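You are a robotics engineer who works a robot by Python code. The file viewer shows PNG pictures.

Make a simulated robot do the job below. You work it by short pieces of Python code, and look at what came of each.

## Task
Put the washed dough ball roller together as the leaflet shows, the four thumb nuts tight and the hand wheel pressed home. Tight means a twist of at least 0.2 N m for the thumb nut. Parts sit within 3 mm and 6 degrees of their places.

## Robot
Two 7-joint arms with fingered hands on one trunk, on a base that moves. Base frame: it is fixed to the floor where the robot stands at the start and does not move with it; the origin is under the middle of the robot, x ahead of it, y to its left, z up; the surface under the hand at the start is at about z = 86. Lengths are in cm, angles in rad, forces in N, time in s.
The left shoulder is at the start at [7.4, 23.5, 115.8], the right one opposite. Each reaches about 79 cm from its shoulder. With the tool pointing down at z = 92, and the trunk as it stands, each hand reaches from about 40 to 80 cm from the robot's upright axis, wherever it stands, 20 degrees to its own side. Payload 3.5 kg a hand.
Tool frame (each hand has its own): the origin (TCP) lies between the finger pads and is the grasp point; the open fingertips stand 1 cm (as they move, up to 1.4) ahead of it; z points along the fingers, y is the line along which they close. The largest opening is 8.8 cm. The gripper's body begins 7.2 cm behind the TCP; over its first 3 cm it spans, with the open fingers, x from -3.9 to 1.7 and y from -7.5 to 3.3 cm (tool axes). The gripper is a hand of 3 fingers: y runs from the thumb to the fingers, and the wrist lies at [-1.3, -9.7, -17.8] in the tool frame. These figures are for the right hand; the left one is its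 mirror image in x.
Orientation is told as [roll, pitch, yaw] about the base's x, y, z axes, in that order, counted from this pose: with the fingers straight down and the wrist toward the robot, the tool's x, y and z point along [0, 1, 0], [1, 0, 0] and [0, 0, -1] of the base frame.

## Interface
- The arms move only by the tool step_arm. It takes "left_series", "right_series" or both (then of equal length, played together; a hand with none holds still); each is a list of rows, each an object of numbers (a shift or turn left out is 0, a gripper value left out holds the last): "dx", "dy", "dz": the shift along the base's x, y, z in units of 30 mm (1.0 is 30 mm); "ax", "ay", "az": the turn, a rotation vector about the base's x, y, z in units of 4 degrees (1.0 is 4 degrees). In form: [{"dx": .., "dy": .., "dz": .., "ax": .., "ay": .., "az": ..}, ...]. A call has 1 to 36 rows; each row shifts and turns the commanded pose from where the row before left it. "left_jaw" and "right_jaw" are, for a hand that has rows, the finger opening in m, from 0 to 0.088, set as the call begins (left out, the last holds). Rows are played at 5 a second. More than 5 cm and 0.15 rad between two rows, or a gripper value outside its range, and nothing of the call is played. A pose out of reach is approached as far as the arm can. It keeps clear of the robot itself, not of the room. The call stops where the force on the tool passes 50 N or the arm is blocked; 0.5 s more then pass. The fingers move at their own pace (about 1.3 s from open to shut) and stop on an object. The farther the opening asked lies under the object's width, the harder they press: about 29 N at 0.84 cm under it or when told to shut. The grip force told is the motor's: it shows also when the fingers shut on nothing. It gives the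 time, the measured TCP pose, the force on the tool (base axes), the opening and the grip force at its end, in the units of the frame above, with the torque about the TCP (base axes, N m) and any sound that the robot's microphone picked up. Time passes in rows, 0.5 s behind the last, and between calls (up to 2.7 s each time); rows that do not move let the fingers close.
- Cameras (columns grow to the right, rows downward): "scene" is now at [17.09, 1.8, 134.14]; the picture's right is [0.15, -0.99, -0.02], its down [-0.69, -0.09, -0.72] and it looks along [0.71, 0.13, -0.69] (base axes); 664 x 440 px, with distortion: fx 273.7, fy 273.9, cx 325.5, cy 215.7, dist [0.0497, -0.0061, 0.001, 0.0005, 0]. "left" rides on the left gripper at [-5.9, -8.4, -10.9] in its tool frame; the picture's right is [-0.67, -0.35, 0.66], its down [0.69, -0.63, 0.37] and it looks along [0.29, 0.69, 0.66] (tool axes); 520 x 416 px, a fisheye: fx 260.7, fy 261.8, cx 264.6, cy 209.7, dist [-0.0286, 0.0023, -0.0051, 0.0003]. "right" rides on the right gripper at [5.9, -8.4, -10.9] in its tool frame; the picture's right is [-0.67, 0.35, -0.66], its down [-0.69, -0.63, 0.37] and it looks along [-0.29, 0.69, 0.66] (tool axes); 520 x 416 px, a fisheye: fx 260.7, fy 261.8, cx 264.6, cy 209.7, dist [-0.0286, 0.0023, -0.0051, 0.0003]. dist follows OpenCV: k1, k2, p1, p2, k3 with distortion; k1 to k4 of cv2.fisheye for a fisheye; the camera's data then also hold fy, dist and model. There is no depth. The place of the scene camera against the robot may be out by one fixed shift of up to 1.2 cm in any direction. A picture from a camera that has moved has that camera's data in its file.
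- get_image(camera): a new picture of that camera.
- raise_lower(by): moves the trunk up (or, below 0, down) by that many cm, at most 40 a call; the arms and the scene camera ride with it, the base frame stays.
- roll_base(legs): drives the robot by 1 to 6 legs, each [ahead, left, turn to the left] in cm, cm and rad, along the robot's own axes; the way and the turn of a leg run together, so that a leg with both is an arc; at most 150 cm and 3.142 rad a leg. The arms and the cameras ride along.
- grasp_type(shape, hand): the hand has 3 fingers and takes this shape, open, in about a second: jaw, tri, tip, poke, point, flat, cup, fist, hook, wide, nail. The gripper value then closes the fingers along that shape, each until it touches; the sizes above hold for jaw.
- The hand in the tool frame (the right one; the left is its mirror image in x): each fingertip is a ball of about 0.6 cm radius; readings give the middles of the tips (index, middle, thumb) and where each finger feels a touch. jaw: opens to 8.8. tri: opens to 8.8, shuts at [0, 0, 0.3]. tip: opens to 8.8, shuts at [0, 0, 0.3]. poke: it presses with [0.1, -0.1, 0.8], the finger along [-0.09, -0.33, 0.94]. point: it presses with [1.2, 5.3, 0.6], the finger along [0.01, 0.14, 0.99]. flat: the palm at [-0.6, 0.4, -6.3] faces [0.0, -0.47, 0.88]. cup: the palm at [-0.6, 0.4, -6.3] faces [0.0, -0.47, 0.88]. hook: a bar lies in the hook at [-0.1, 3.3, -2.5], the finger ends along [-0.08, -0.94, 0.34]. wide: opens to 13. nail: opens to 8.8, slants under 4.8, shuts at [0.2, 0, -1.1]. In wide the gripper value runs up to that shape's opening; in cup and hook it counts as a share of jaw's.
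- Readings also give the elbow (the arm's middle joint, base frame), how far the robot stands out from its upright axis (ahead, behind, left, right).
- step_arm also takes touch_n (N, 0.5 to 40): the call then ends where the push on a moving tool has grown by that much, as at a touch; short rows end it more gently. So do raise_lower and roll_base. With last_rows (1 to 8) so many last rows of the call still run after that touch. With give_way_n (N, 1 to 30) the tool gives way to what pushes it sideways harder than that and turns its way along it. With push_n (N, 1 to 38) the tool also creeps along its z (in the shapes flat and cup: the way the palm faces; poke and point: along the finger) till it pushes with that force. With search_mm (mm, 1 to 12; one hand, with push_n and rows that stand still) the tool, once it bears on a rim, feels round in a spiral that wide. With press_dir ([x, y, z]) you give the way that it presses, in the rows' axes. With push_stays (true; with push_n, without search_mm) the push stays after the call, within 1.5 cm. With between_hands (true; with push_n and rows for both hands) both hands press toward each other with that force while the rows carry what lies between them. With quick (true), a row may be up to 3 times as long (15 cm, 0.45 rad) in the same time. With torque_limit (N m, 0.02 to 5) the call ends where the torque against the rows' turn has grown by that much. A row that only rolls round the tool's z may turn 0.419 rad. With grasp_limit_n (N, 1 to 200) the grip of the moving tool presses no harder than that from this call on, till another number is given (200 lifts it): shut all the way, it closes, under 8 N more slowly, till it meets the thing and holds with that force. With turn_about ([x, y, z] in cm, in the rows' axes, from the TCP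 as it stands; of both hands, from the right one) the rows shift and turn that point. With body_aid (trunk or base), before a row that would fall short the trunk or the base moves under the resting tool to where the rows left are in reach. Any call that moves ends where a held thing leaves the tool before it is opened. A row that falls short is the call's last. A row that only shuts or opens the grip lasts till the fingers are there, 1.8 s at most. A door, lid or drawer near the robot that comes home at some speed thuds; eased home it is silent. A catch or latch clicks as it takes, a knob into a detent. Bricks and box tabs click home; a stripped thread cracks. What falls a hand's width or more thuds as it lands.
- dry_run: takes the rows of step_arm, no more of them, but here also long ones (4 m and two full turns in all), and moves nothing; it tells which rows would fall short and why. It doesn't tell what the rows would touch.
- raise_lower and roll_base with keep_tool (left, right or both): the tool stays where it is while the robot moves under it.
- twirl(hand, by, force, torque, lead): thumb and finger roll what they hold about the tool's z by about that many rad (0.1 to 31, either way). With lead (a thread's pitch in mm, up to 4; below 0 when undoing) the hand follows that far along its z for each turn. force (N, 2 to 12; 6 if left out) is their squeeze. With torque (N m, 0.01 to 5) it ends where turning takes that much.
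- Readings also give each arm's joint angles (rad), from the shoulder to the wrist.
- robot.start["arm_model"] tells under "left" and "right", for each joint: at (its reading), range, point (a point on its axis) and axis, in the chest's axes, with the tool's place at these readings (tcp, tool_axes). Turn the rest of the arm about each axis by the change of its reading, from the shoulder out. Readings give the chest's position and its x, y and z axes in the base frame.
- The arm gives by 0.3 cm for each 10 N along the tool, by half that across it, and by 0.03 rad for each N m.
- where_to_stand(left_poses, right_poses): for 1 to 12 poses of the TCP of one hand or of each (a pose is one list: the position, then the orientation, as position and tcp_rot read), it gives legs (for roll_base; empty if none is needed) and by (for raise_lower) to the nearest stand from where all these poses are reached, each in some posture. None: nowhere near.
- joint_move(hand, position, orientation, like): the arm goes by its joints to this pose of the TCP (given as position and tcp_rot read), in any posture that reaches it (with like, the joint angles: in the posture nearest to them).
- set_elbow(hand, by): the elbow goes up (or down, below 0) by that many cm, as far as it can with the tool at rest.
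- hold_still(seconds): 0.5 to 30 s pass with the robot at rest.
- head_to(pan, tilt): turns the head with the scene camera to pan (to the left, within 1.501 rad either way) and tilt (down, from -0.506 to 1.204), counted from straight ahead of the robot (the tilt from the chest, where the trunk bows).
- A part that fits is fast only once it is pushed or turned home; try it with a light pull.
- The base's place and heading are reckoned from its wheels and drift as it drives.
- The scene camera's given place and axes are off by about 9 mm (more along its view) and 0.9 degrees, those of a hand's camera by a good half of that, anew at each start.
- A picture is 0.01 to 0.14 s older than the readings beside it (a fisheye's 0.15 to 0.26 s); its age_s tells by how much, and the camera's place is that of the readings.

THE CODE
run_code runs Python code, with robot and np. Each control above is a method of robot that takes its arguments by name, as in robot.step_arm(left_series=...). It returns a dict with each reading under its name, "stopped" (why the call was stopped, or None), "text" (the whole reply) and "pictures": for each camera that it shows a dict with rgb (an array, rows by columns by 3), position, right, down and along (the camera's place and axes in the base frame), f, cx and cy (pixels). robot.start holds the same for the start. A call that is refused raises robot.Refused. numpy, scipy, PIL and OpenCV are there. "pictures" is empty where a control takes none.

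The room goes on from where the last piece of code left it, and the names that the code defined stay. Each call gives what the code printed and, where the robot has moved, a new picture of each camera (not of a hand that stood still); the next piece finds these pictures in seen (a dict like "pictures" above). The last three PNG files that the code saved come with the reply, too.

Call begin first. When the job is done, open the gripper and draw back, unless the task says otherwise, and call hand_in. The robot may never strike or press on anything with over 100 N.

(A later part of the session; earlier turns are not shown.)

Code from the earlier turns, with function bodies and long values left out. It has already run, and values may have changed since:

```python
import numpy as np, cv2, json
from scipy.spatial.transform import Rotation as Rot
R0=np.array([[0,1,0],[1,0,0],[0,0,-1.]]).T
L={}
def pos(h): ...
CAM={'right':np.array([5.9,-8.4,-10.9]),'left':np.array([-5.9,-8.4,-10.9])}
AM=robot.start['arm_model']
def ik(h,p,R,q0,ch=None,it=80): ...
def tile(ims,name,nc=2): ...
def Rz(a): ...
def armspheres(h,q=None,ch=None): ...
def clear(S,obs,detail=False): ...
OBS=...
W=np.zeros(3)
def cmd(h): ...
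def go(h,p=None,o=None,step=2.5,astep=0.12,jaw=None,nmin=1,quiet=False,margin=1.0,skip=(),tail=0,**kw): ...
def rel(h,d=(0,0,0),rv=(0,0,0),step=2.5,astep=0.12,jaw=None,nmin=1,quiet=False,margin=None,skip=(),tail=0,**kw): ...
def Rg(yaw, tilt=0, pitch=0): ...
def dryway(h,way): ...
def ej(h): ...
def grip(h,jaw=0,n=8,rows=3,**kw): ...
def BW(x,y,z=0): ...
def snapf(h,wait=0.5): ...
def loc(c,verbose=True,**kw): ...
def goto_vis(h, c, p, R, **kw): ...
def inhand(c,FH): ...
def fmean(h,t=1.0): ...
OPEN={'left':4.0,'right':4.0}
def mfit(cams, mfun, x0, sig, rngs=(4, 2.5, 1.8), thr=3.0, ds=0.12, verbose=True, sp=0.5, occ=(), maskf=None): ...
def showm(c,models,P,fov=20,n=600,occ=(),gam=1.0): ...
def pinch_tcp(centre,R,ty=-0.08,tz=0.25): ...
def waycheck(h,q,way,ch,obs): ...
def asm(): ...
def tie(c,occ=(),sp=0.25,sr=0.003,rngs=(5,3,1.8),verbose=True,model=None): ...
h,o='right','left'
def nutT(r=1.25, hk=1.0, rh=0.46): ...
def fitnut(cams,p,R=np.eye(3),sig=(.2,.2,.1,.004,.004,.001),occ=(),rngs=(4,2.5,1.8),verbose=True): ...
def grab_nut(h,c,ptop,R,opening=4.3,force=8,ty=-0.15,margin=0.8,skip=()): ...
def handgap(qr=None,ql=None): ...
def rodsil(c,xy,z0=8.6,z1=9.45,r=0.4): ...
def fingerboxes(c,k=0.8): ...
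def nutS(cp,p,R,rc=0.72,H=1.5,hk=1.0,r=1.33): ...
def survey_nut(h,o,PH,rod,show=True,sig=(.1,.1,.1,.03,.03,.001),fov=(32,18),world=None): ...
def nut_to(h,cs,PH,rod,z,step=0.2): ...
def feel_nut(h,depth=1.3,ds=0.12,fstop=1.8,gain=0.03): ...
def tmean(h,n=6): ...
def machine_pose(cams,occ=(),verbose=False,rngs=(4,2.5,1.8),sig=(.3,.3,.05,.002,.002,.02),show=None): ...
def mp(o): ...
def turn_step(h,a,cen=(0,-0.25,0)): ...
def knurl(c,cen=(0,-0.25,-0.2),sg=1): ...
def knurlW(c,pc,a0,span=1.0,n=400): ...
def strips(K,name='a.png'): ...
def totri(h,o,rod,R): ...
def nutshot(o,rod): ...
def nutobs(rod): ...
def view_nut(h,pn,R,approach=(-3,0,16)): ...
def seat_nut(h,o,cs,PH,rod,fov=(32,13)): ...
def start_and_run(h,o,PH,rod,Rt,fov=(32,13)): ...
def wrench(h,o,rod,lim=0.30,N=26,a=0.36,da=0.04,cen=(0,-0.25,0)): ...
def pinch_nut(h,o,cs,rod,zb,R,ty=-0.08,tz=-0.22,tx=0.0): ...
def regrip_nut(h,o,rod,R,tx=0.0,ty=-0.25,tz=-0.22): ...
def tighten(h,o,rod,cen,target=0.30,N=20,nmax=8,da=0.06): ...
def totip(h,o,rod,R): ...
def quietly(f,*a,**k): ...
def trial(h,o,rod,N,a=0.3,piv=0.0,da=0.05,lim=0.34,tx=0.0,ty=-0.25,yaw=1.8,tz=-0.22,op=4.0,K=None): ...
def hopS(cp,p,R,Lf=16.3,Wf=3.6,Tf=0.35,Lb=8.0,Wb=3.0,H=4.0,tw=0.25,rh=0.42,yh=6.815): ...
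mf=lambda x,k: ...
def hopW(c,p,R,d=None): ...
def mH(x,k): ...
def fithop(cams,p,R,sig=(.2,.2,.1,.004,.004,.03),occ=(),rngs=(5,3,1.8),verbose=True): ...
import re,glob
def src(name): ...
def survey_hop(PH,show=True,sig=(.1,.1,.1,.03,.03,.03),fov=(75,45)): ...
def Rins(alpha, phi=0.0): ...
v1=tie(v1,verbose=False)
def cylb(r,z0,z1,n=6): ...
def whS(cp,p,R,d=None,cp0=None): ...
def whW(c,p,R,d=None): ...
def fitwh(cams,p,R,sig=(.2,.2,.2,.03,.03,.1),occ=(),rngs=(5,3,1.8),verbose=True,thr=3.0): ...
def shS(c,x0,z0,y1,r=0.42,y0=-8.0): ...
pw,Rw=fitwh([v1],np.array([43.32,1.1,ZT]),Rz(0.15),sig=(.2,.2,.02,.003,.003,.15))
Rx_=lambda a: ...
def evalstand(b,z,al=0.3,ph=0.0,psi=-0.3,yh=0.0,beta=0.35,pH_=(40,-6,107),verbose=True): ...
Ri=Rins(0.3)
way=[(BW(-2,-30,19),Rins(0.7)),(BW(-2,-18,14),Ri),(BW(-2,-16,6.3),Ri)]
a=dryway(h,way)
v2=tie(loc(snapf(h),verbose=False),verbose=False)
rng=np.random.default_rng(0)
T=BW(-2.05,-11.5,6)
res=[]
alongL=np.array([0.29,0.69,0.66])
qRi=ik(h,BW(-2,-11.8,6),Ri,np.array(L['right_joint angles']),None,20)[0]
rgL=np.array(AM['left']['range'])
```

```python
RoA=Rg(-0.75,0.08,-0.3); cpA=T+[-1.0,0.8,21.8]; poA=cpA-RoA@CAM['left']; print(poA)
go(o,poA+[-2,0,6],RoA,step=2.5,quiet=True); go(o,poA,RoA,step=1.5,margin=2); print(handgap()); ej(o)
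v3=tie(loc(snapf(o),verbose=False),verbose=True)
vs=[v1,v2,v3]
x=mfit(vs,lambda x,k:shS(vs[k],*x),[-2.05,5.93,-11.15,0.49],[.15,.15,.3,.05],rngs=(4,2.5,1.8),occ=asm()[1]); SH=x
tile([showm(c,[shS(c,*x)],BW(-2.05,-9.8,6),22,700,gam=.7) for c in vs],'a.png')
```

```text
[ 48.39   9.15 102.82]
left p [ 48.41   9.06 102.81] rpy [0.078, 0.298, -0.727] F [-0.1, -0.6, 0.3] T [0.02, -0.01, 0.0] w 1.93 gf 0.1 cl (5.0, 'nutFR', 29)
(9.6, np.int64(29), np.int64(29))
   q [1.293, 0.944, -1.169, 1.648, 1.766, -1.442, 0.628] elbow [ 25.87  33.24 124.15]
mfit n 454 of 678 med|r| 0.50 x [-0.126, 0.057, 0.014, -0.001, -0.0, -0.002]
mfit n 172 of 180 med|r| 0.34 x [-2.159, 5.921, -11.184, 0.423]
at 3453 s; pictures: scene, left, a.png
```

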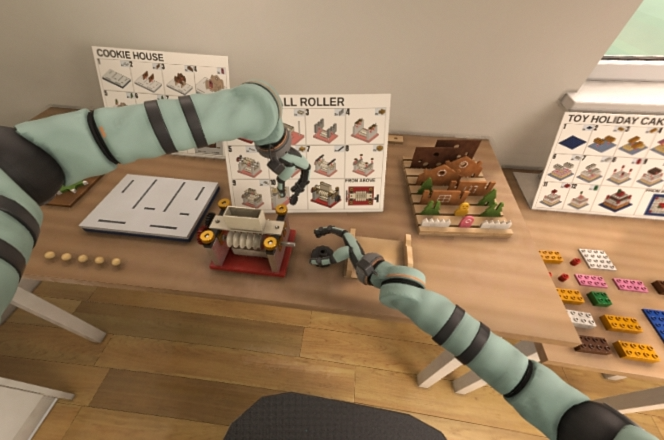

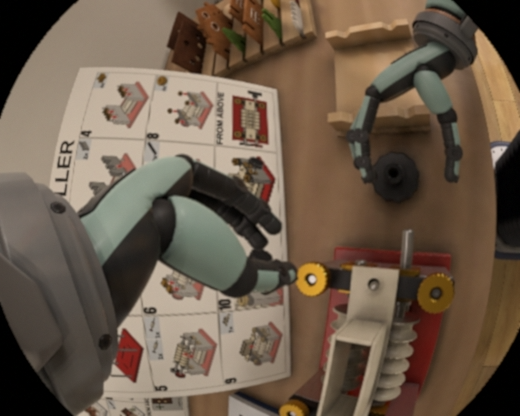

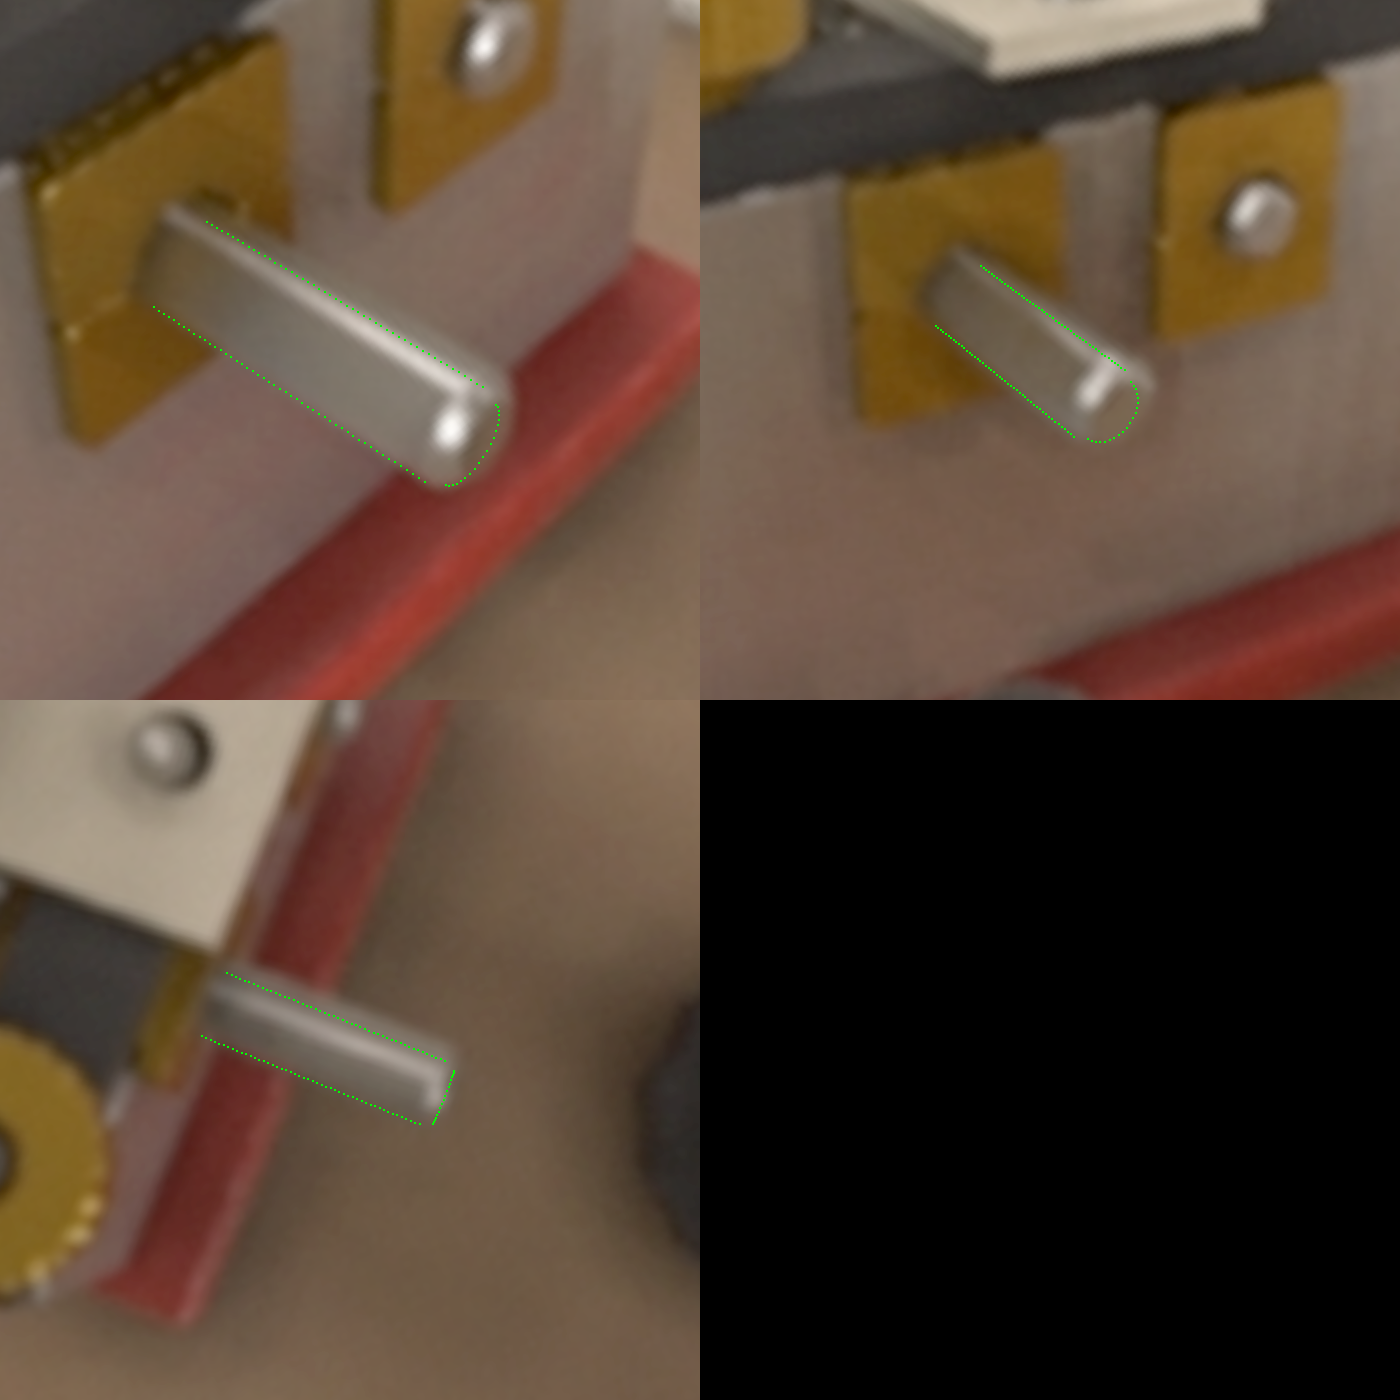

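```python
SH=np.array([-2.07,5.96,-11.2,0.51])
tile([showm(c,[shS(c,*SH)],BW(-2.05,-10.3,6),16,700,gam=.7) for c in vs],'a.png')
```

```text
at 3453 s; pictures: a.png
```

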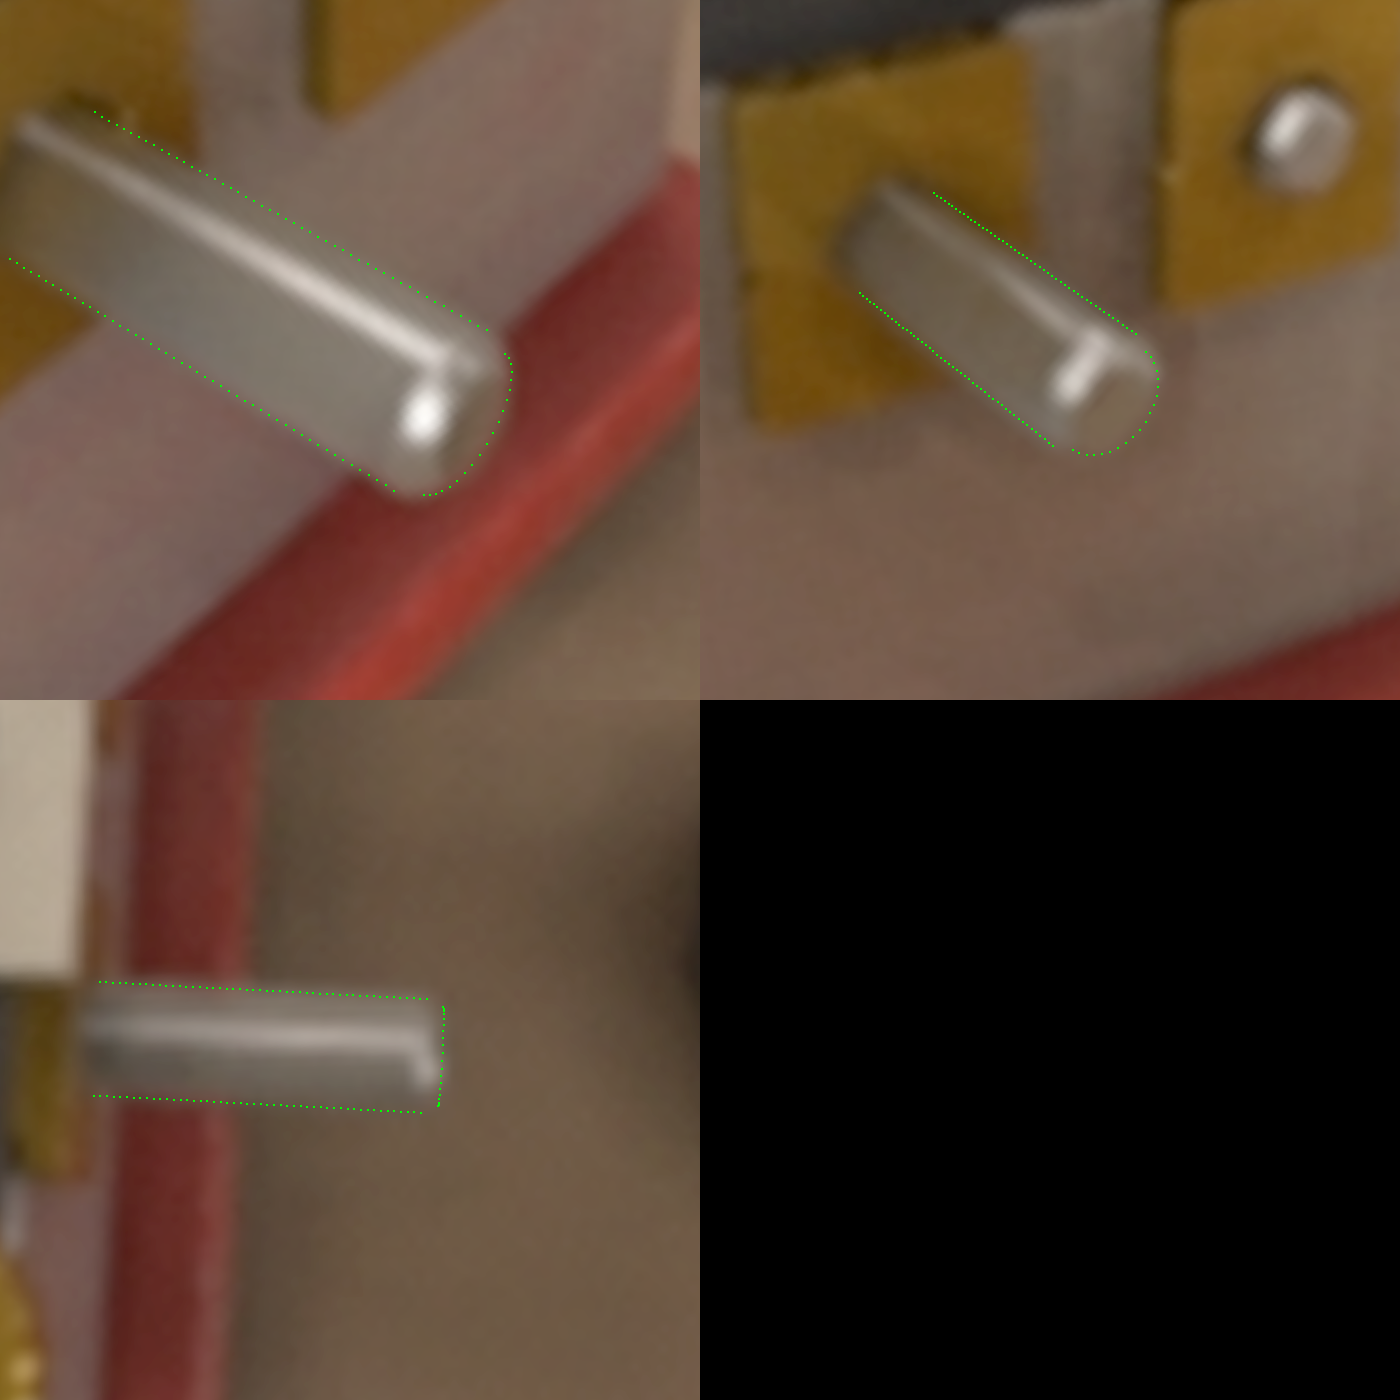

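```python
qA=np.array(L['left_joint angles'])
go(o,poA+[-2,0,6],RoA,step=2.5,quiet=True)
go(h,BW(-2,-22,10),Ri,step=1.5,quiet=True); go(h,np.array([40,-24,104.]),Rins(0.3),step=2.5); ej(h)
OPEN[o]=3.9; RL=Rg(-0.2)
way=[(pw+[0,0,18],RL),(pw+[0,0,5.5],RL),(pw+[0,0,2.3],RL)]
a=dryway(o,way); print(handgap(None,a[-1]),handgap(None,a[1]))
```

```text
right p [ 40.01 -23.95 103.92] rpy [1.271, -0.001, 0.028] F [0.5, 0.8, 0.4] T [0.0, 0.02, 0.01] w 5.92 gf 0.1 cl (14.3, 'post2', 29)
   q [0.625, 1.382, -1.068, 2.042, 0.738, 0.199, 1.73] elbow [ 11.29 -59.52 120.04]
8 ['every row is in reach']
   [ 43.32   1.1  104.08] (9.3, 'hopbox', 30) err 0.0 q [ 1.34  0.91 -1.27  2.07  1.31 -1.55  1.79]
   [43.32  1.1  91.58] (2.3, 'wheel', 29) err 0.0 q [ 1.1   0.79 -1.38  1.92  0.93 -1.38  1.76]
   [43.32  1.1  88.38] (-0.9, 'wheel', 29) err 0.0 q [ 1.05  0.75 -1.41  1.85  0.84 -1.32  1.75]
(18.6, np.int64(30), np.int64(25)) (21.2, np.int64(30), np.int64(25))
at 3459 s; pictures: scene, right, left
```

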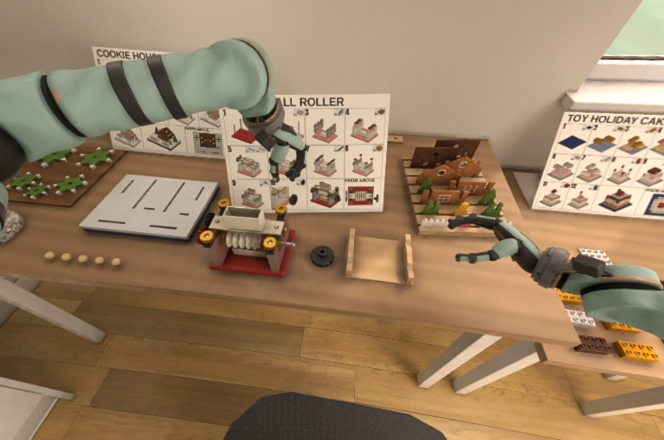

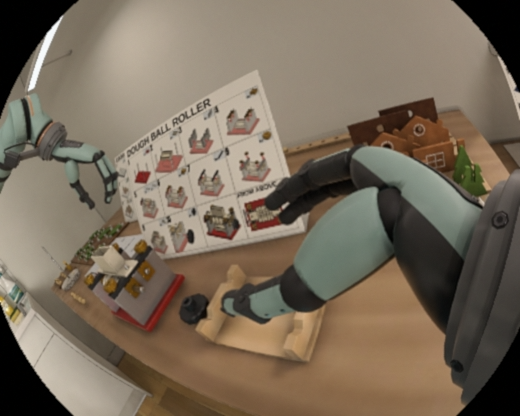

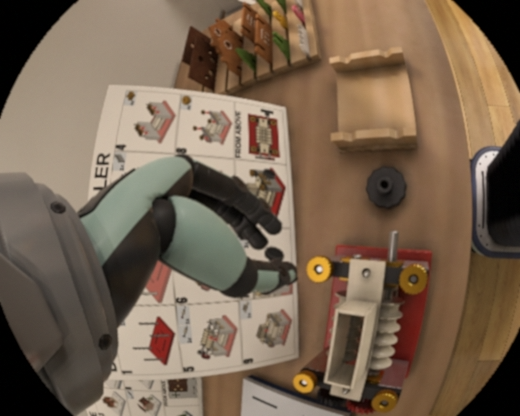

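```python
go(o,*way[0],step=2.5,jaw=3.9,quiet=True); go(o,*way[1],step=1.5,margin=1.5)
c=snapf(o); pw1,Rw1=fitwh([c],pw,Rw,sig=(.2,.2,.1,.003,.003,.05)); print(pw1,pw)
pt=pinch_tcp(pw1+[0,0,2.03],RL,ty=-0.15,tz=0.3)
goto_vis(o,c,pt+[0,0,1.8],RL,step=0.6,nmin=3,margin=1.0,skip=('wheel',),quiet=True)
r=rel(o,(0,0,-1.8),step=0.25,touch_n=3,margin=1.0,skip=('wheel',))
pre=snapf(o); pw2,Rw2=fitwh([pre],pw1,Rw1,sig=(.2,.2,.1,.003,.003,.05)); print(pre['R'].T@(pw2-pre['tcp']),L['left_fingertips'])
tile([showm(pre,[whW(pre,pw2,Rw2)],pw2+[0,0,1.5],40,900,gam=.6)],'a.png',1)
```

```text
left p [43.31  1.25 91.59] rpy [-0.001, -0.002, -0.2] F [-0.1, 0.2, -0.1] T [-0.02, 0.01, -0.02] w 3.7 gf 0.1 cl (2.6, 'wheel', 29)
mfit n 141 of 169 med|r| 0.20 x [-0.143, 0.041, 0.117, -0.0, -0.0, 0.004]
[43.17  1.14 86.19] [43.32  1.1  86.08]
left p [43.34  1.11 88.45] rpy [-0.001, -0.002, -0.2] F [0.2, 0.2, 2.4] T [-0.01, -0.03, 0.01] w 3.7 gf 0.1 cl (-0.6, 'wheel', 29)
mfit n 142 of 153 med|r| 0.36 x [-0.051, -0.004, 0.094, 0.0, 0.0, -0.004]
[ 0.01 -0.22  2.17] [[-0.77, 2.57, 0.3], [0.66, 2.47, 0.26], [0.07, -2.61, 0.23]]
at 3468 s; pictures: scene, left, a.png
```

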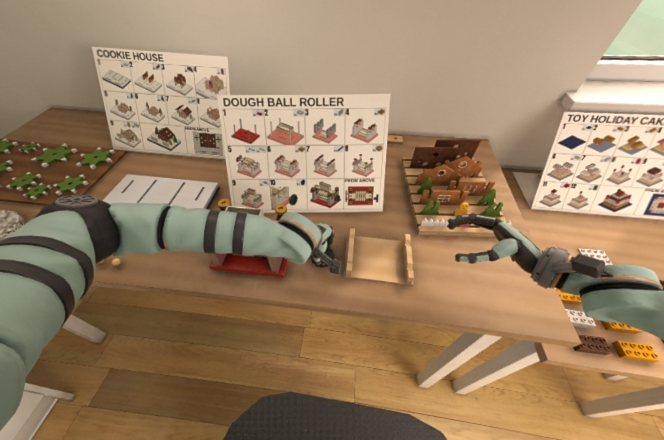

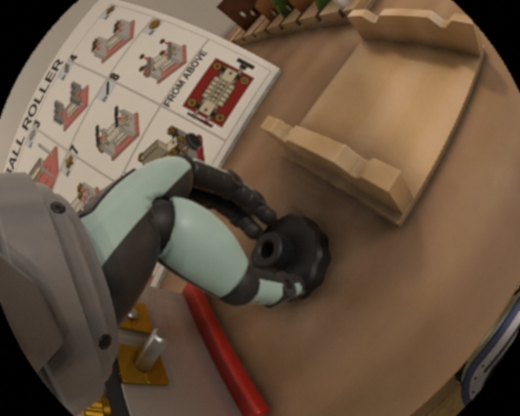

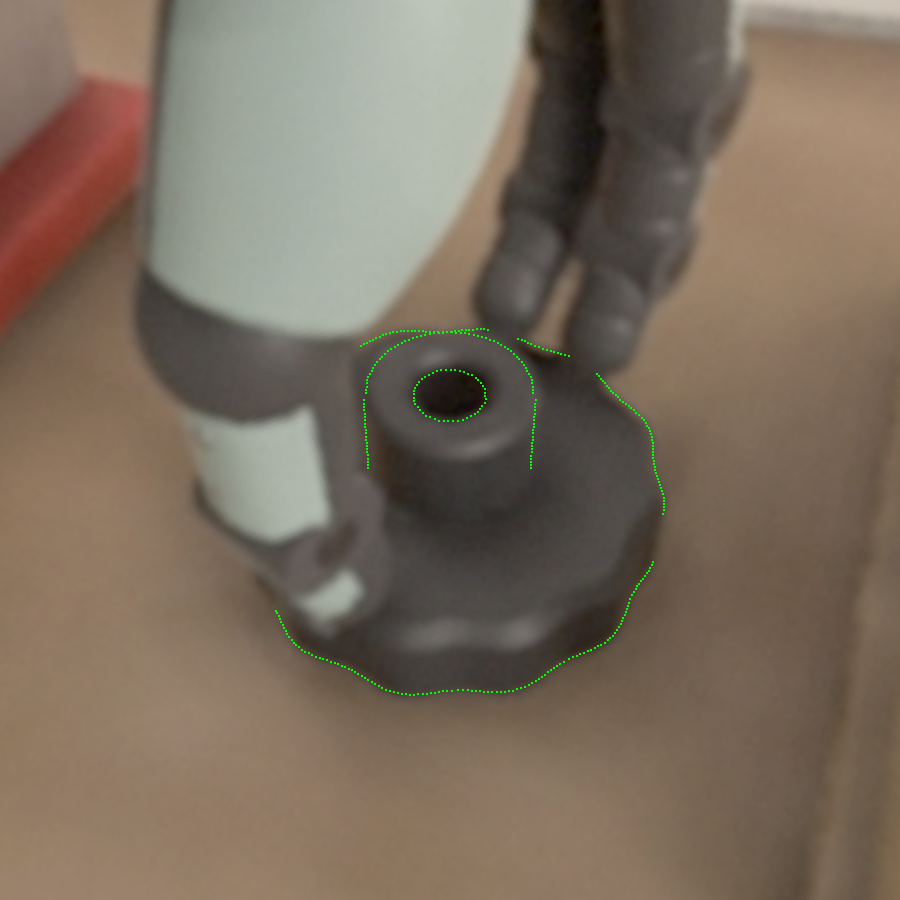

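```python
rel(o,(0,0,0.2),step=0.1,quiet=True); print(fmean(o,1.2))
grip(o,0,9,6)
post=snapf(o); pw3,Rw3=fitwh([post],pw2,Rw2,sig=(.2,.2,.1,.02,.02,.1)); PWL=(post['R'].T@(pw3-post['tcp']),post['R'].T@Rw3); print(PWL)
r=rel(o,(0,0,1.5),step=0.3); print(fmean(o,2))
c=snapf(o); p4,R4=fitwh([c],*inhand(c,PWL),sig=(.1,.1,.1,.05,.05,.05)); PWL=(c['R'].T@(p4-c['tcp']),c['R'].T@R4); print(PWL)
tile([showm(c,[whW(c,p4,R4)],p4+[0,0,1.5],40,900,gam=.6)],'a.png',1)
```

```text
[ 0.07 -0.3  -0.14]
left p [43.22  1.06 88.55] rpy [-0.001, -0.002, -0.2] F [-0.01, -0.01, -0.04] T [0.02, 0.02, 0.03] w 1.51 gf 8.0 cl (-0.5, 'wheel', 29)
   tips [[-0.68, 1.18, 0.28], [0.66, 1.35, 0.31], [0.09, -1.53, 0.16]] ['left_touch: [[-0.54, 0.91, 0.25], [0.67, 1.01, 0.28], [0.16, -1.12, 0.17]]']
mfit n 120 of 128 med|r| 0.24 x [-0.026, 0.079, 0.034, 0.008, 0.002, -0.03]
(array([ 0.11, -0.21,  2.28]), array([[ 0.32,  0.95, -0.01],
       [ 0.95, -0.32,  0.01],
       [ 0.  , -0.01, -1.  ]]))
left p [43.32  1.1  90.12] rpy [-0.001, -0.002, -0.2] F [-0.6, 0.7, -1.0] T [0.01, -0.04, -0.02] w 1.48 gf 8.7 cl (1.1, 'wheel', 29)
[ 0.07  0.09 -0.54]
mfit n 117 of 127 med|r| 0.27 x [0.012, 0.015, 0.007, 0.015, -0.006, -0.004]
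(array([ 0.14, -0.21,  2.28]), array([[ 0.31,  0.95, -0.02],
       [ 0.95, -0.31,  0.01],
       [-0.  , -0.02, -1.  ]]))
at 3476 s; pictures: scene, left, a.png
```

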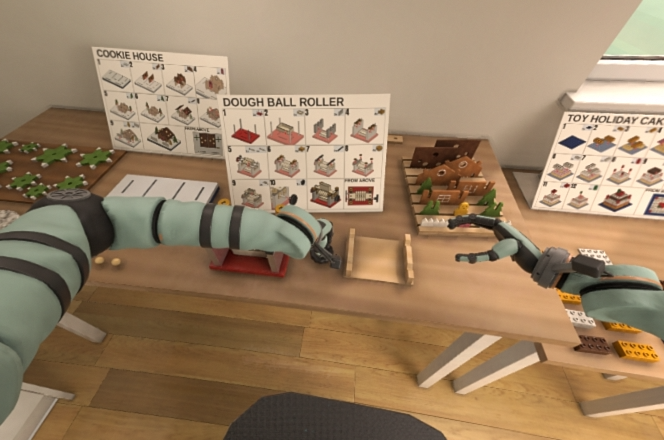

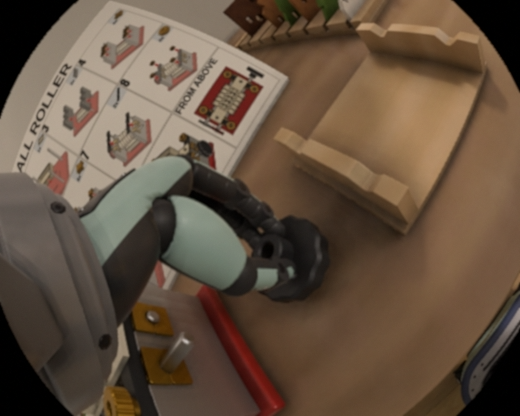

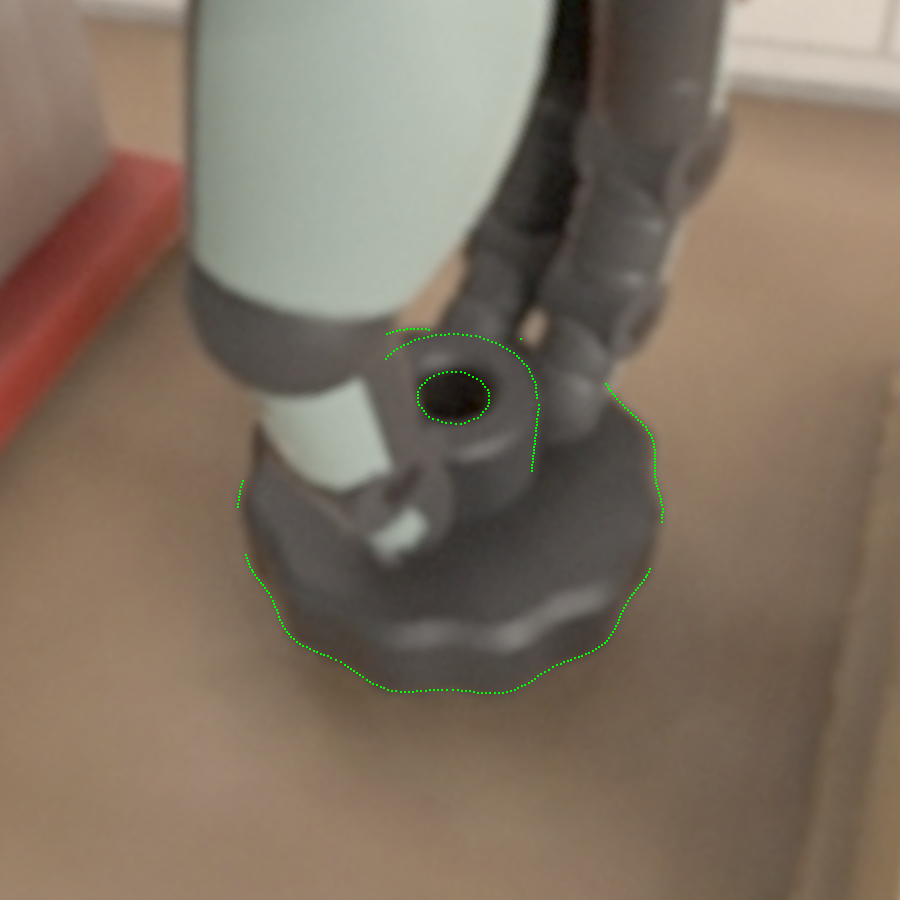

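```python
OPEN[o]=1.6; OPEN[h]=7.0
beta=0.4; al=0.3; pHO=np.array([41.5,-7,104.])
RLh=Rx_(-(np.pi/2-beta))@R0; ax=-RLh[:,2]; RRh=Rx_(np.pi/2+beta-al)@R0
wl=[(pw+[0,-1,13],RL),(np.array([42,-4,104.5]),Rg(-0.1,-0.5)),(pHO+ax*1.7,RLh)]
a=dryway(o,wl)
wr=[(pHO-ax*9,RRh),(pHO-ax*0.3,RRh),(pHO-ax*5,RRh),(BW(-2,-19,12),Ri),(BW(-2,-16,6),Ri),(BW(-2,-12,6),Ri)]
a2=dryway(h,wr); print(handgap(a2[1],a[-1]),handgap(a2[2],a[-1]),handgap(None,a[-1]))
```

```text
9 ['every row is in reach']
   [43.32  0.1  99.08] (2.7, 'wheel', 29) err 0.0 q [ 1.23  0.83 -1.3   2.02  1.16 -1.52  1.79]
   [ 42.   -4.  104.5] (8.9, 'shaft', 30) err 0.0 q [ 1.11  0.92 -1.1   2.11  1.11 -1.2   1.92]
   [ 41.5   -5.43 104.66] (7.3, 'nutNR', 21) err 0.0 q [ 0.62  0.86 -0.85  2.08  0.67 -0.56  1.96]
12 ['every row is in reach']
   [ 41.5  -15.29 100.5 ] (6.8, 'post2', 22) err 0.0 q [ 0.47  0.91 -0.98  1.78  0.71  0.41  1.58]
   [ 41.5   -7.28 103.88] (6.6, 'post2', 21) err 0.0 q [ 0.41  0.63 -0.79  1.85  0.83  0.03  1.48]
   [ 41.5  -11.61 102.05] (6.7, 'post2', 21) err 0.0 q [ 0.45  0.8  -0.91  1.83  0.8   0.25  1.51]
   [41.4  -0.93 99.4 ] (6.6, 'post2', 21) err 0.0 q [ 0.42  0.39 -0.72  1.84  0.7  -0.56  1.52]
   [41.32  2.07 93.4 ] (2.3, 'post1', 22) err 0.0 q [ 0.41  0.3  -0.8   1.62  0.62 -0.36  1.41]
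   [41.22  6.06 93.4 ] (2.3, 'post1', 22) err 0.0 q [ 0.42  0.16 -0.79  1.54  0.55 -0.39  1.41]
(10.0, np.int64(29), np.int64(29)) (2.0, np.int64(29), np.int64(29)) (17.5, np.int64(29), np.int64(29))
at 3476 s; pictures: scene
```

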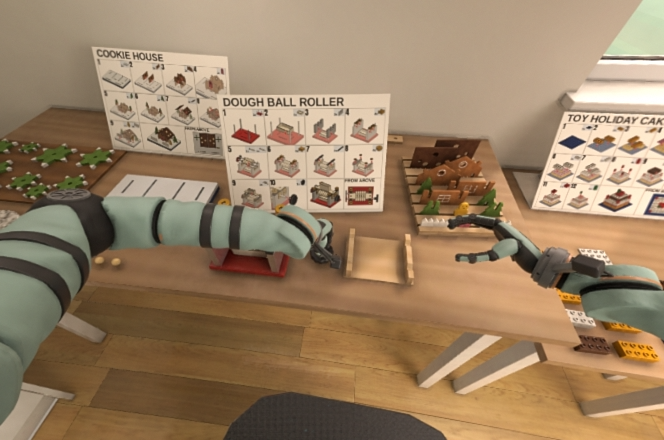

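```python
del OBS['wheel']
for beta,yh,pp in [(0.4,0,(41.5,-7,104)),(0.1,0,(41.5,-7,106)),(0.1,0,(41.5,-3,107)),(0.2,0.3,(41.5,-5,106)),(0.2,-0.3,(41.5,-5,106)),(0.0,0,(44,-5,108)),(0.15,0.2,(44,-5,107))]:
    pp=np.array(pp,float); RLh=Rz(yh)@Rx_(-(np.pi/2-beta))@R0; ax=-RLh[:,2]; RRh=Rz(yh)@Rx_(np.pi/2+beta-al)@R0
    a=waycheck(o,L['left_joint angles'],[cmd(o),wl[0],wl[1],(pp+ax*1.7,RLh)],None,OBS)
    a2=waycheck(h,L['right_joint angles'],[cmd(h),(pp-ax*9,RRh),(pp-ax*.3,RRh)],None,OBS)
    print(beta,yh,pp,'\n  L',a[:4],a[4][-1],'\n  R',a2[:4],a2[4][-2][5],a2[4][-1])
```

```text
0.4 0 [ 41.5  -7.  104. ] 
  L (np.float64(0.0), 0.4, 0.54, (4.9, 'shaft', 28)) [ 0.63  0.86 -0.85  2.07  0.68 -0.54  1.95] 
  R (np.float64(0.0), 0.54, 0.05, (6.6, 'post2', 21)) 0.4185813199780878 [ 0.42  0.63 -0.8   1.84  0.83  0.05  1.48]
0.1 0 [ 41.5  -7.  106. ] 
  L (np.float64(0.0), 0.41, 0.21, (4.9, 'shaft', 28)) [ 0.49  0.79 -0.77  1.99  0.64 -0.21  1.85] 
  R (np.float64(0.0), 0.48, 0.02, (13.3, 'post2', 21)) -0.12525816601966946 [ 0.48  0.67 -0.7   2.02  0.73 -0.47  1.77]
0.1 0 [ 41.5  -3.  107. ] 
  L (np.float64(0.0), 0.39, 0.11, (4.9, 'shaft', 28)) [ 0.5   0.94 -0.78  2.02  0.77 -0.11  1.77] 
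  R (np.float64(0.0), 0.46, 0.02, (13.7, 'rack1', 29)) -0.31859755144625657 [ 0.51  0.53 -0.71  2.    0.65 -0.58  1.84]
0.2 0.3 [ 41.5  -5.  106. ] 
  L (np.float64(0.0), 0.3, 0.7, (4.9, 'shaft', 28)) [ 0.34  0.7  -0.68  2.2   0.18 -0.7   2.37] 
  R (np.float64(0.0), 0.56, 0.23, (10.6, 'rack1', 23)) 0.5667525323146901 [ 0.99  0.87 -1.3   1.77  0.65  0.23  1.89]
0.2 -0.3 [ 41.5  -5.  106. ] 
  L (np.float64(0.001), 0.41, 0.33, (3.7, 'hopbox', 20)) [ 0.64  0.86 -0.77  1.8   2.26 -0.49  0.44] 
  R (np.float64(0.001), 0.33, 0.07, (12.1, 'post2', 22)) -0.5395719241053354 [ 0.13  0.11 -0.47  2.07  0.39 -0.69  1.63]
0.0 0 [ 44.  -5. 108.] 
  L (np.float64(0.0), 0.41, 0.02, (4.2, 'hopbox', 20)) [ 0.56  0.85 -0.81  1.9   0.81 -0.02  1.72] 
  R (np.float64(0.0), 0.47, 0.06, (13.6, 'rack1', 29)) -0.32703782913546386 [ 0.68  0.68 -0.79  1.98  0.71 -0.6   1.94]
0.15 0.2 [ 44.  -5. 107.] 
  L (np.float64(0.0), 0.39, 0.49, (4.9, 'shaft', 28)) [ 0.42  0.72 -0.64  2.07  0.38 -0.49  2.16] 
  R (np.float64(0.0), 0.55, 0.03, (11.6, 'rack1', 23)) 0.3820396612102625 [ 0.93  0.84 -1.17  1.78  0.74  0.03  1.86]
at 3476 s; pictures: none, as the robot has not moved
```

```python
beta,yh,pHO=0.25,-0.15,np.array([41.5,-4.5,106.5])
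RLh=Rz(yh)@Rx_(-(np.pi/2-beta))@R0; ax=-RLh[:,2]; RRh=Rz(yh)@Rx_(np.pi/2+beta-al)@R0
go(o,*wl[0],step=1.2,margin=1.5,quiet=True); go(o,*wl[1],step=1.5,astep=0.08,quiet=True); go(o,pHO+ax*1.7,RLh,step=1.5,astep=0.08); ej(o); print(L.get('left_touch'))
go(h,pHO-ax*12,RRh,step=2,jaw=7.6,quiet=True); OPEN[h]=7.6; go(h,pHO-ax*5,RRh,step=1.2); ej(h); print(handgap())
def survey_ho(PWL,sig=(.15,.15,.15,.04,.04,.05),show=True):
    cs=[snapf(h),snapf(o,0)]
    pl,Rl=fitwh([cs[1]],*inhand(cs[1],PWL),sig=(.1,.1,.1,.04,.04,.05),occ=fingerboxes(cs[0]),rngs=(4,2.5,1.8))
    PWL=(cs[1]['R'].T@(pl-cs[1]['tcp']),cs[1]['R'].T@Rl)
    pr,Rr=fitwh([cs[0]],pl,Rl,sig=(.3,.3,.3,.02,.02,.03),occ=fingerboxes(cs[1]),rngs=(7,4,2.5,1.8))
    f=lambda p,R:cs[0]['R'].T@(p+R@[0,0,.565]-cs[0]['tcp'])
    print('PWL',PWL[0],PWL[1][:,2],'\n disc centre in right tool: by left',f(pl,Rl),'by right',f(pr,Rr),'axes',cs[0]['R'].T@Rr)
    if show: tile([showm(c,[whW(c,p,R)],p,45,900,gam=.6) for c,(p,R) in zip(cs,((pr,Rr),(pl,Rl)))],'a.png')
    return cs,PWL,(pl,Rl),(pr,Rr)
cs,PWL,WL,WR=survey_ho(PWL)
```

```text
left p [ 41.8   -2.83 106.95] rpy [-1.314, 0.0, -0.145] F [-0.2, -0.8, -0.9] T [0.04, 0.02, -0.01] w 1.55 gf 9.1 cl (6.2, 'hopbox', 21)
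   q [0.843, 1.075, -1.105, 1.983, 1.223, -0.042, 1.398] elbow [ 18.42  39.09 115.97]
[[-0.36, 0.9, 0.27], [0.6, 0.9, 0.36], [0.12, -1.15, 0.25]]
right p [ 40.57  -9.14 105.25] rpy [1.52, 0.002, -0.145] F [0.4, -0.1, -0.2] T [0.04, 0.0, 0.02] w 7.55 gf 0.1 cl (11.8, 'post2', 21)
   q [0.223, 0.511, -0.553, 2.059, 0.588, -0.401, 1.705] elbow [  8.01 -44.61  98.79]
(6.3, np.int64(29), np.int64(29))
mfit n 105 of 124 med|r| 0.29 x [0.03, 0.079, -0.114, 0.043, -0.006, -0.021]
mfit n 141 of 144 med|r| 0.16 x [0.119, -0.073, -0.21, 0.004, 0.009, 0.012]
PWL [ 0.29 -0.19  2.22] [-0.07  0.01 -1.  ] 
 disc centre in right tool: by left [1.24 0.   4.94] by right [1.02 0.13 4.89] axes [[-0.29 -0.88  0.37]
 [ 0.95 -0.3   0.02]
 [ 0.09  0.36  0.93]]
at 3488 s; pictures: scene, right, left, a.png
```

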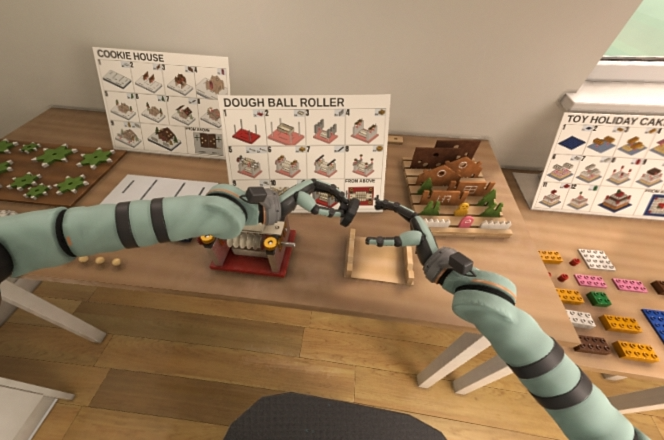

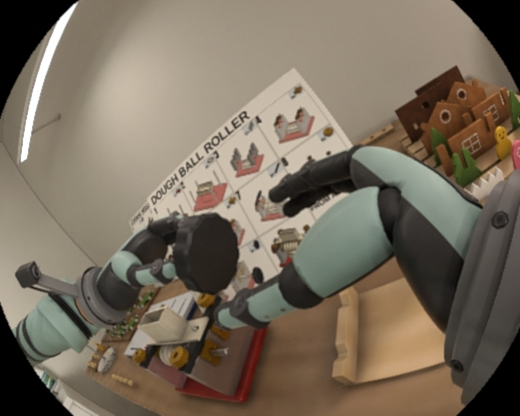

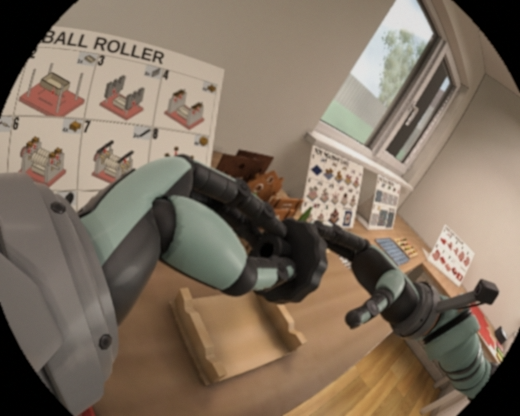

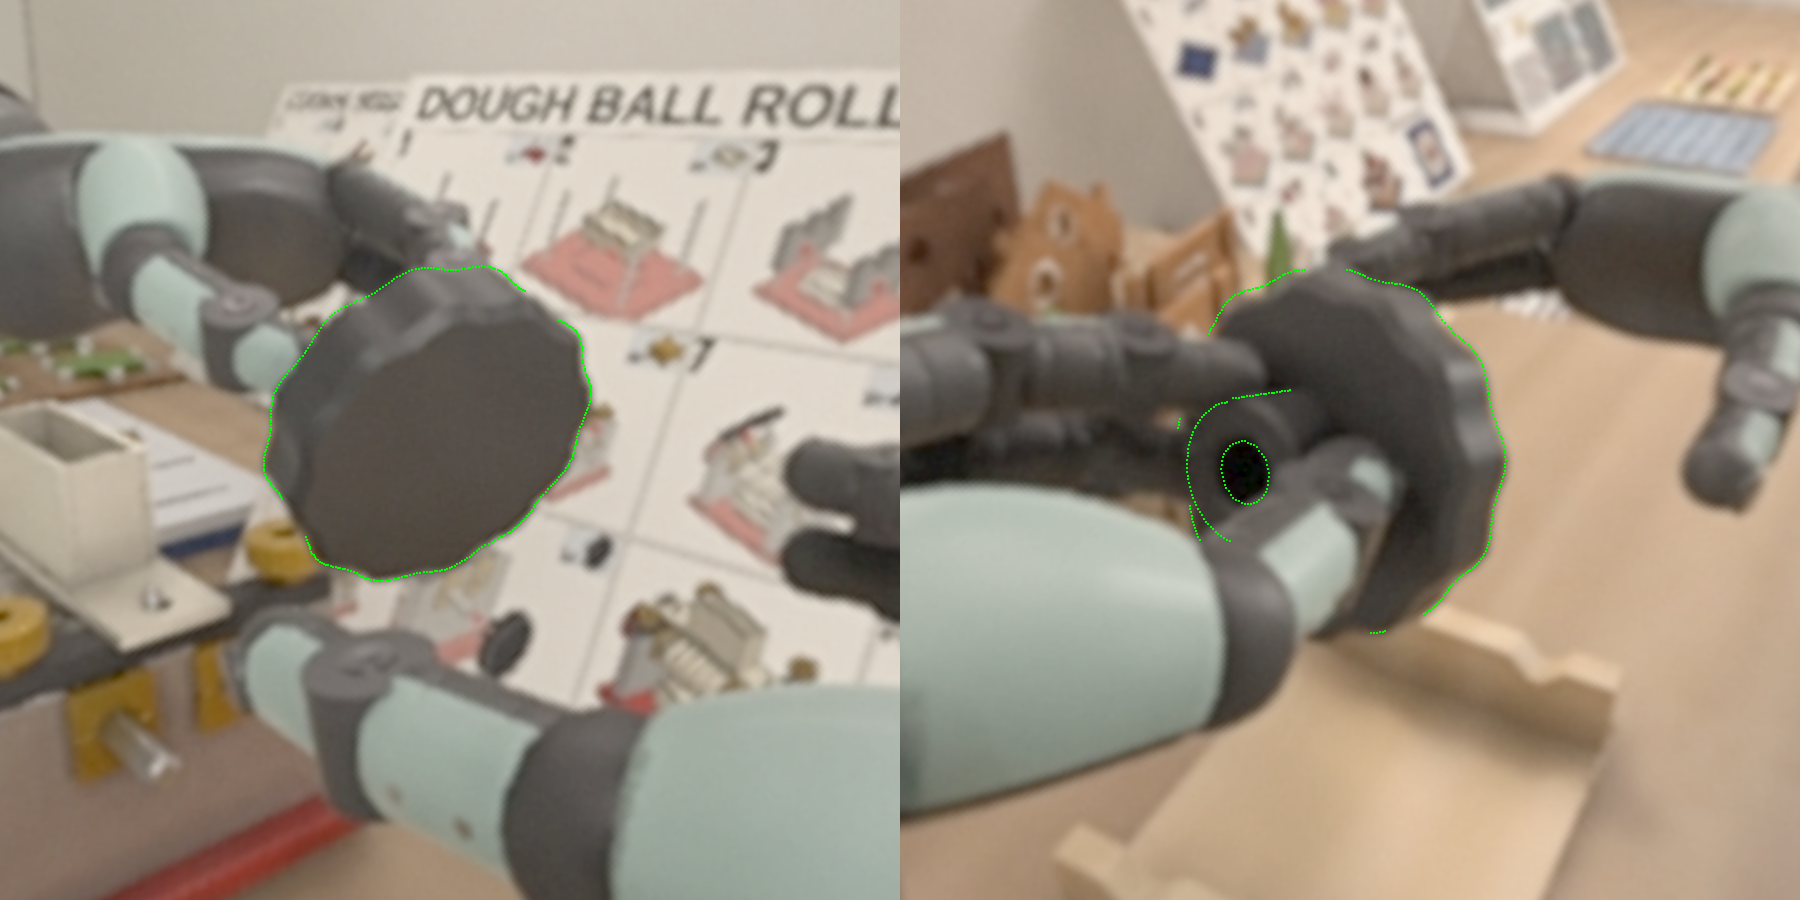

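```python
def rim_target(cs,WR,al=0.25,back=0.0,ty=-0.12,tz=0.22):
    p,R=WR; cen=p+R@[0,0,.565]; a=R[:,2]; Rt=cs[0]['R']
    want=Rt@np.array([np.sin(al),0,np.cos(al)]); v=np.cross(want,a); dR=Rot.from_rotvec(v/np.linalg.norm(v)*np.arcsin(np.linalg.norm(v))).as_matrix()
    Rn=dR@Rt; return cen-Rn@[0,ty,tz]-a*back,Rn
pt,Rt=rim_target(cs,WR,back=1.6); print(pt,cs[0]['tcp'])
goto_vis(h,cs[0],pt,Rt,step=0.6,touch_n=3,jaw=7.6); print(handgap(),L['right_fingertips'])
cs,PWL,WL,WR=survey_ho(PWL)
```

```text
[ 41.33  -6.12 105.5 ] [ 40.66  -9.26 105.25]
Traceback (most recent call last):
  File "code385", line 6, in <module>
    goto_vis(h,cs[0],pt,Rt,step=0.6,touch_n=3,jaw=7.6); print(handgap(),L['right_fingertips'])
    ~~~~~~~~^^^^^^^^^^^^^^^^^^^^^^^^^^^^^^^^^^^^^^^^^^
  File "code57", line 22, in goto_vis
    return rel(h,np.array(p)-c['tcp'],Rot.from_matrix(R@c['R'].T).as_rotvec(),**kw)
TypeError: 'tuple' object is not callable
at 3488 s; pictures: none, as the robot has not moved
```

```python
whL,whR=WL,WR
import types
def WR(): return Rz(W[2])
del WL
bad=set()
for fn in ['helpers.py']+sorted(glob.glob('h[0-9].py')):
    for n in re.findall(r'^def (\w+)\(',open(fn).read(),re.M):
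        if not callable(globals().get(n)): bad.add(n)
print('bad',bad)
used={}
for n,f_ in list(globals().items()):
    if isinstance(f_,types.FunctionType):
        for m in f_.__code__.co_names:
            if m in ('T','D','SH','RL','Ri','dW','dH','H_','al','ax','wl','wr','vs','src','res','rng','el','u','e','qA','Rv','pv'): used.setdefault(m,[]).append(n)
print({k:v for k,v in used.items() if k!='T'}); print(cmd(h)[0],pos(h))
```

```text
bad set()
{'dH': ['hopW', 'survey_hop'], 'dW': ['whS']}
[ 40.73  -9.25 105.26] [ 40.56  -9.16 105.24]
at 3488 s; pictures: none, as the robot has not moved
```

```python
pt,Rt=rim_target(cs,whR,back=1.6); print(pt,cs[0]['tcp'])
goto_vis(h,cs[0],pt,Rt,step=0.6,touch_n=3); print(handgap(),L['right_fingertips'])
cs,PWL,whL,whR=survey_ho(PWL); print(L.get('left_touch'))
```

```text
[ 41.33  -6.12 105.5 ] [ 40.66  -9.26 105.25]
right p [ 41.28  -6.13 105.57] rpy [1.641, 0.002, -0.17] F [-0.1, 0.5, -0.3] T [-0.02, -0.01, 0.01] w 7.55 gf 0.0 cl (10.6, 'post2', 21)
(3.7, np.int64(29), np.int64(29)) [[0.71, 4.4, 0.26], [-0.75, 4.38, 0.35], [-0.03, -4.55, 0.19]]
mfit n 110 of 124 med|r| 0.33 x [-0.036, 0.025, -0.056, 0.042, -0.003, 0.027]
mfit n 116 of 125 med|r| 0.24 x [0.176, -0.118, -0.187, 0.009, 0.012, 0.024]
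PWL [ 0.38 -0.24  2.22] [-0.11  0.02 -0.99] 
 disc centre in right tool: by left [ 0.55 -0.31  1.88] by right [ 0.37 -0.11  1.78] axes [[-0.33 -0.9   0.29]
 [ 0.94 -0.34  0.01]
 [ 0.09  0.28  0.96]]
[[-0.42, 0.86, 0.21], [0.6, 0.96, 0.34], [-0.01, -0.93, 0.18]]
at 3490 s; pictures: scene, right, a.png
```

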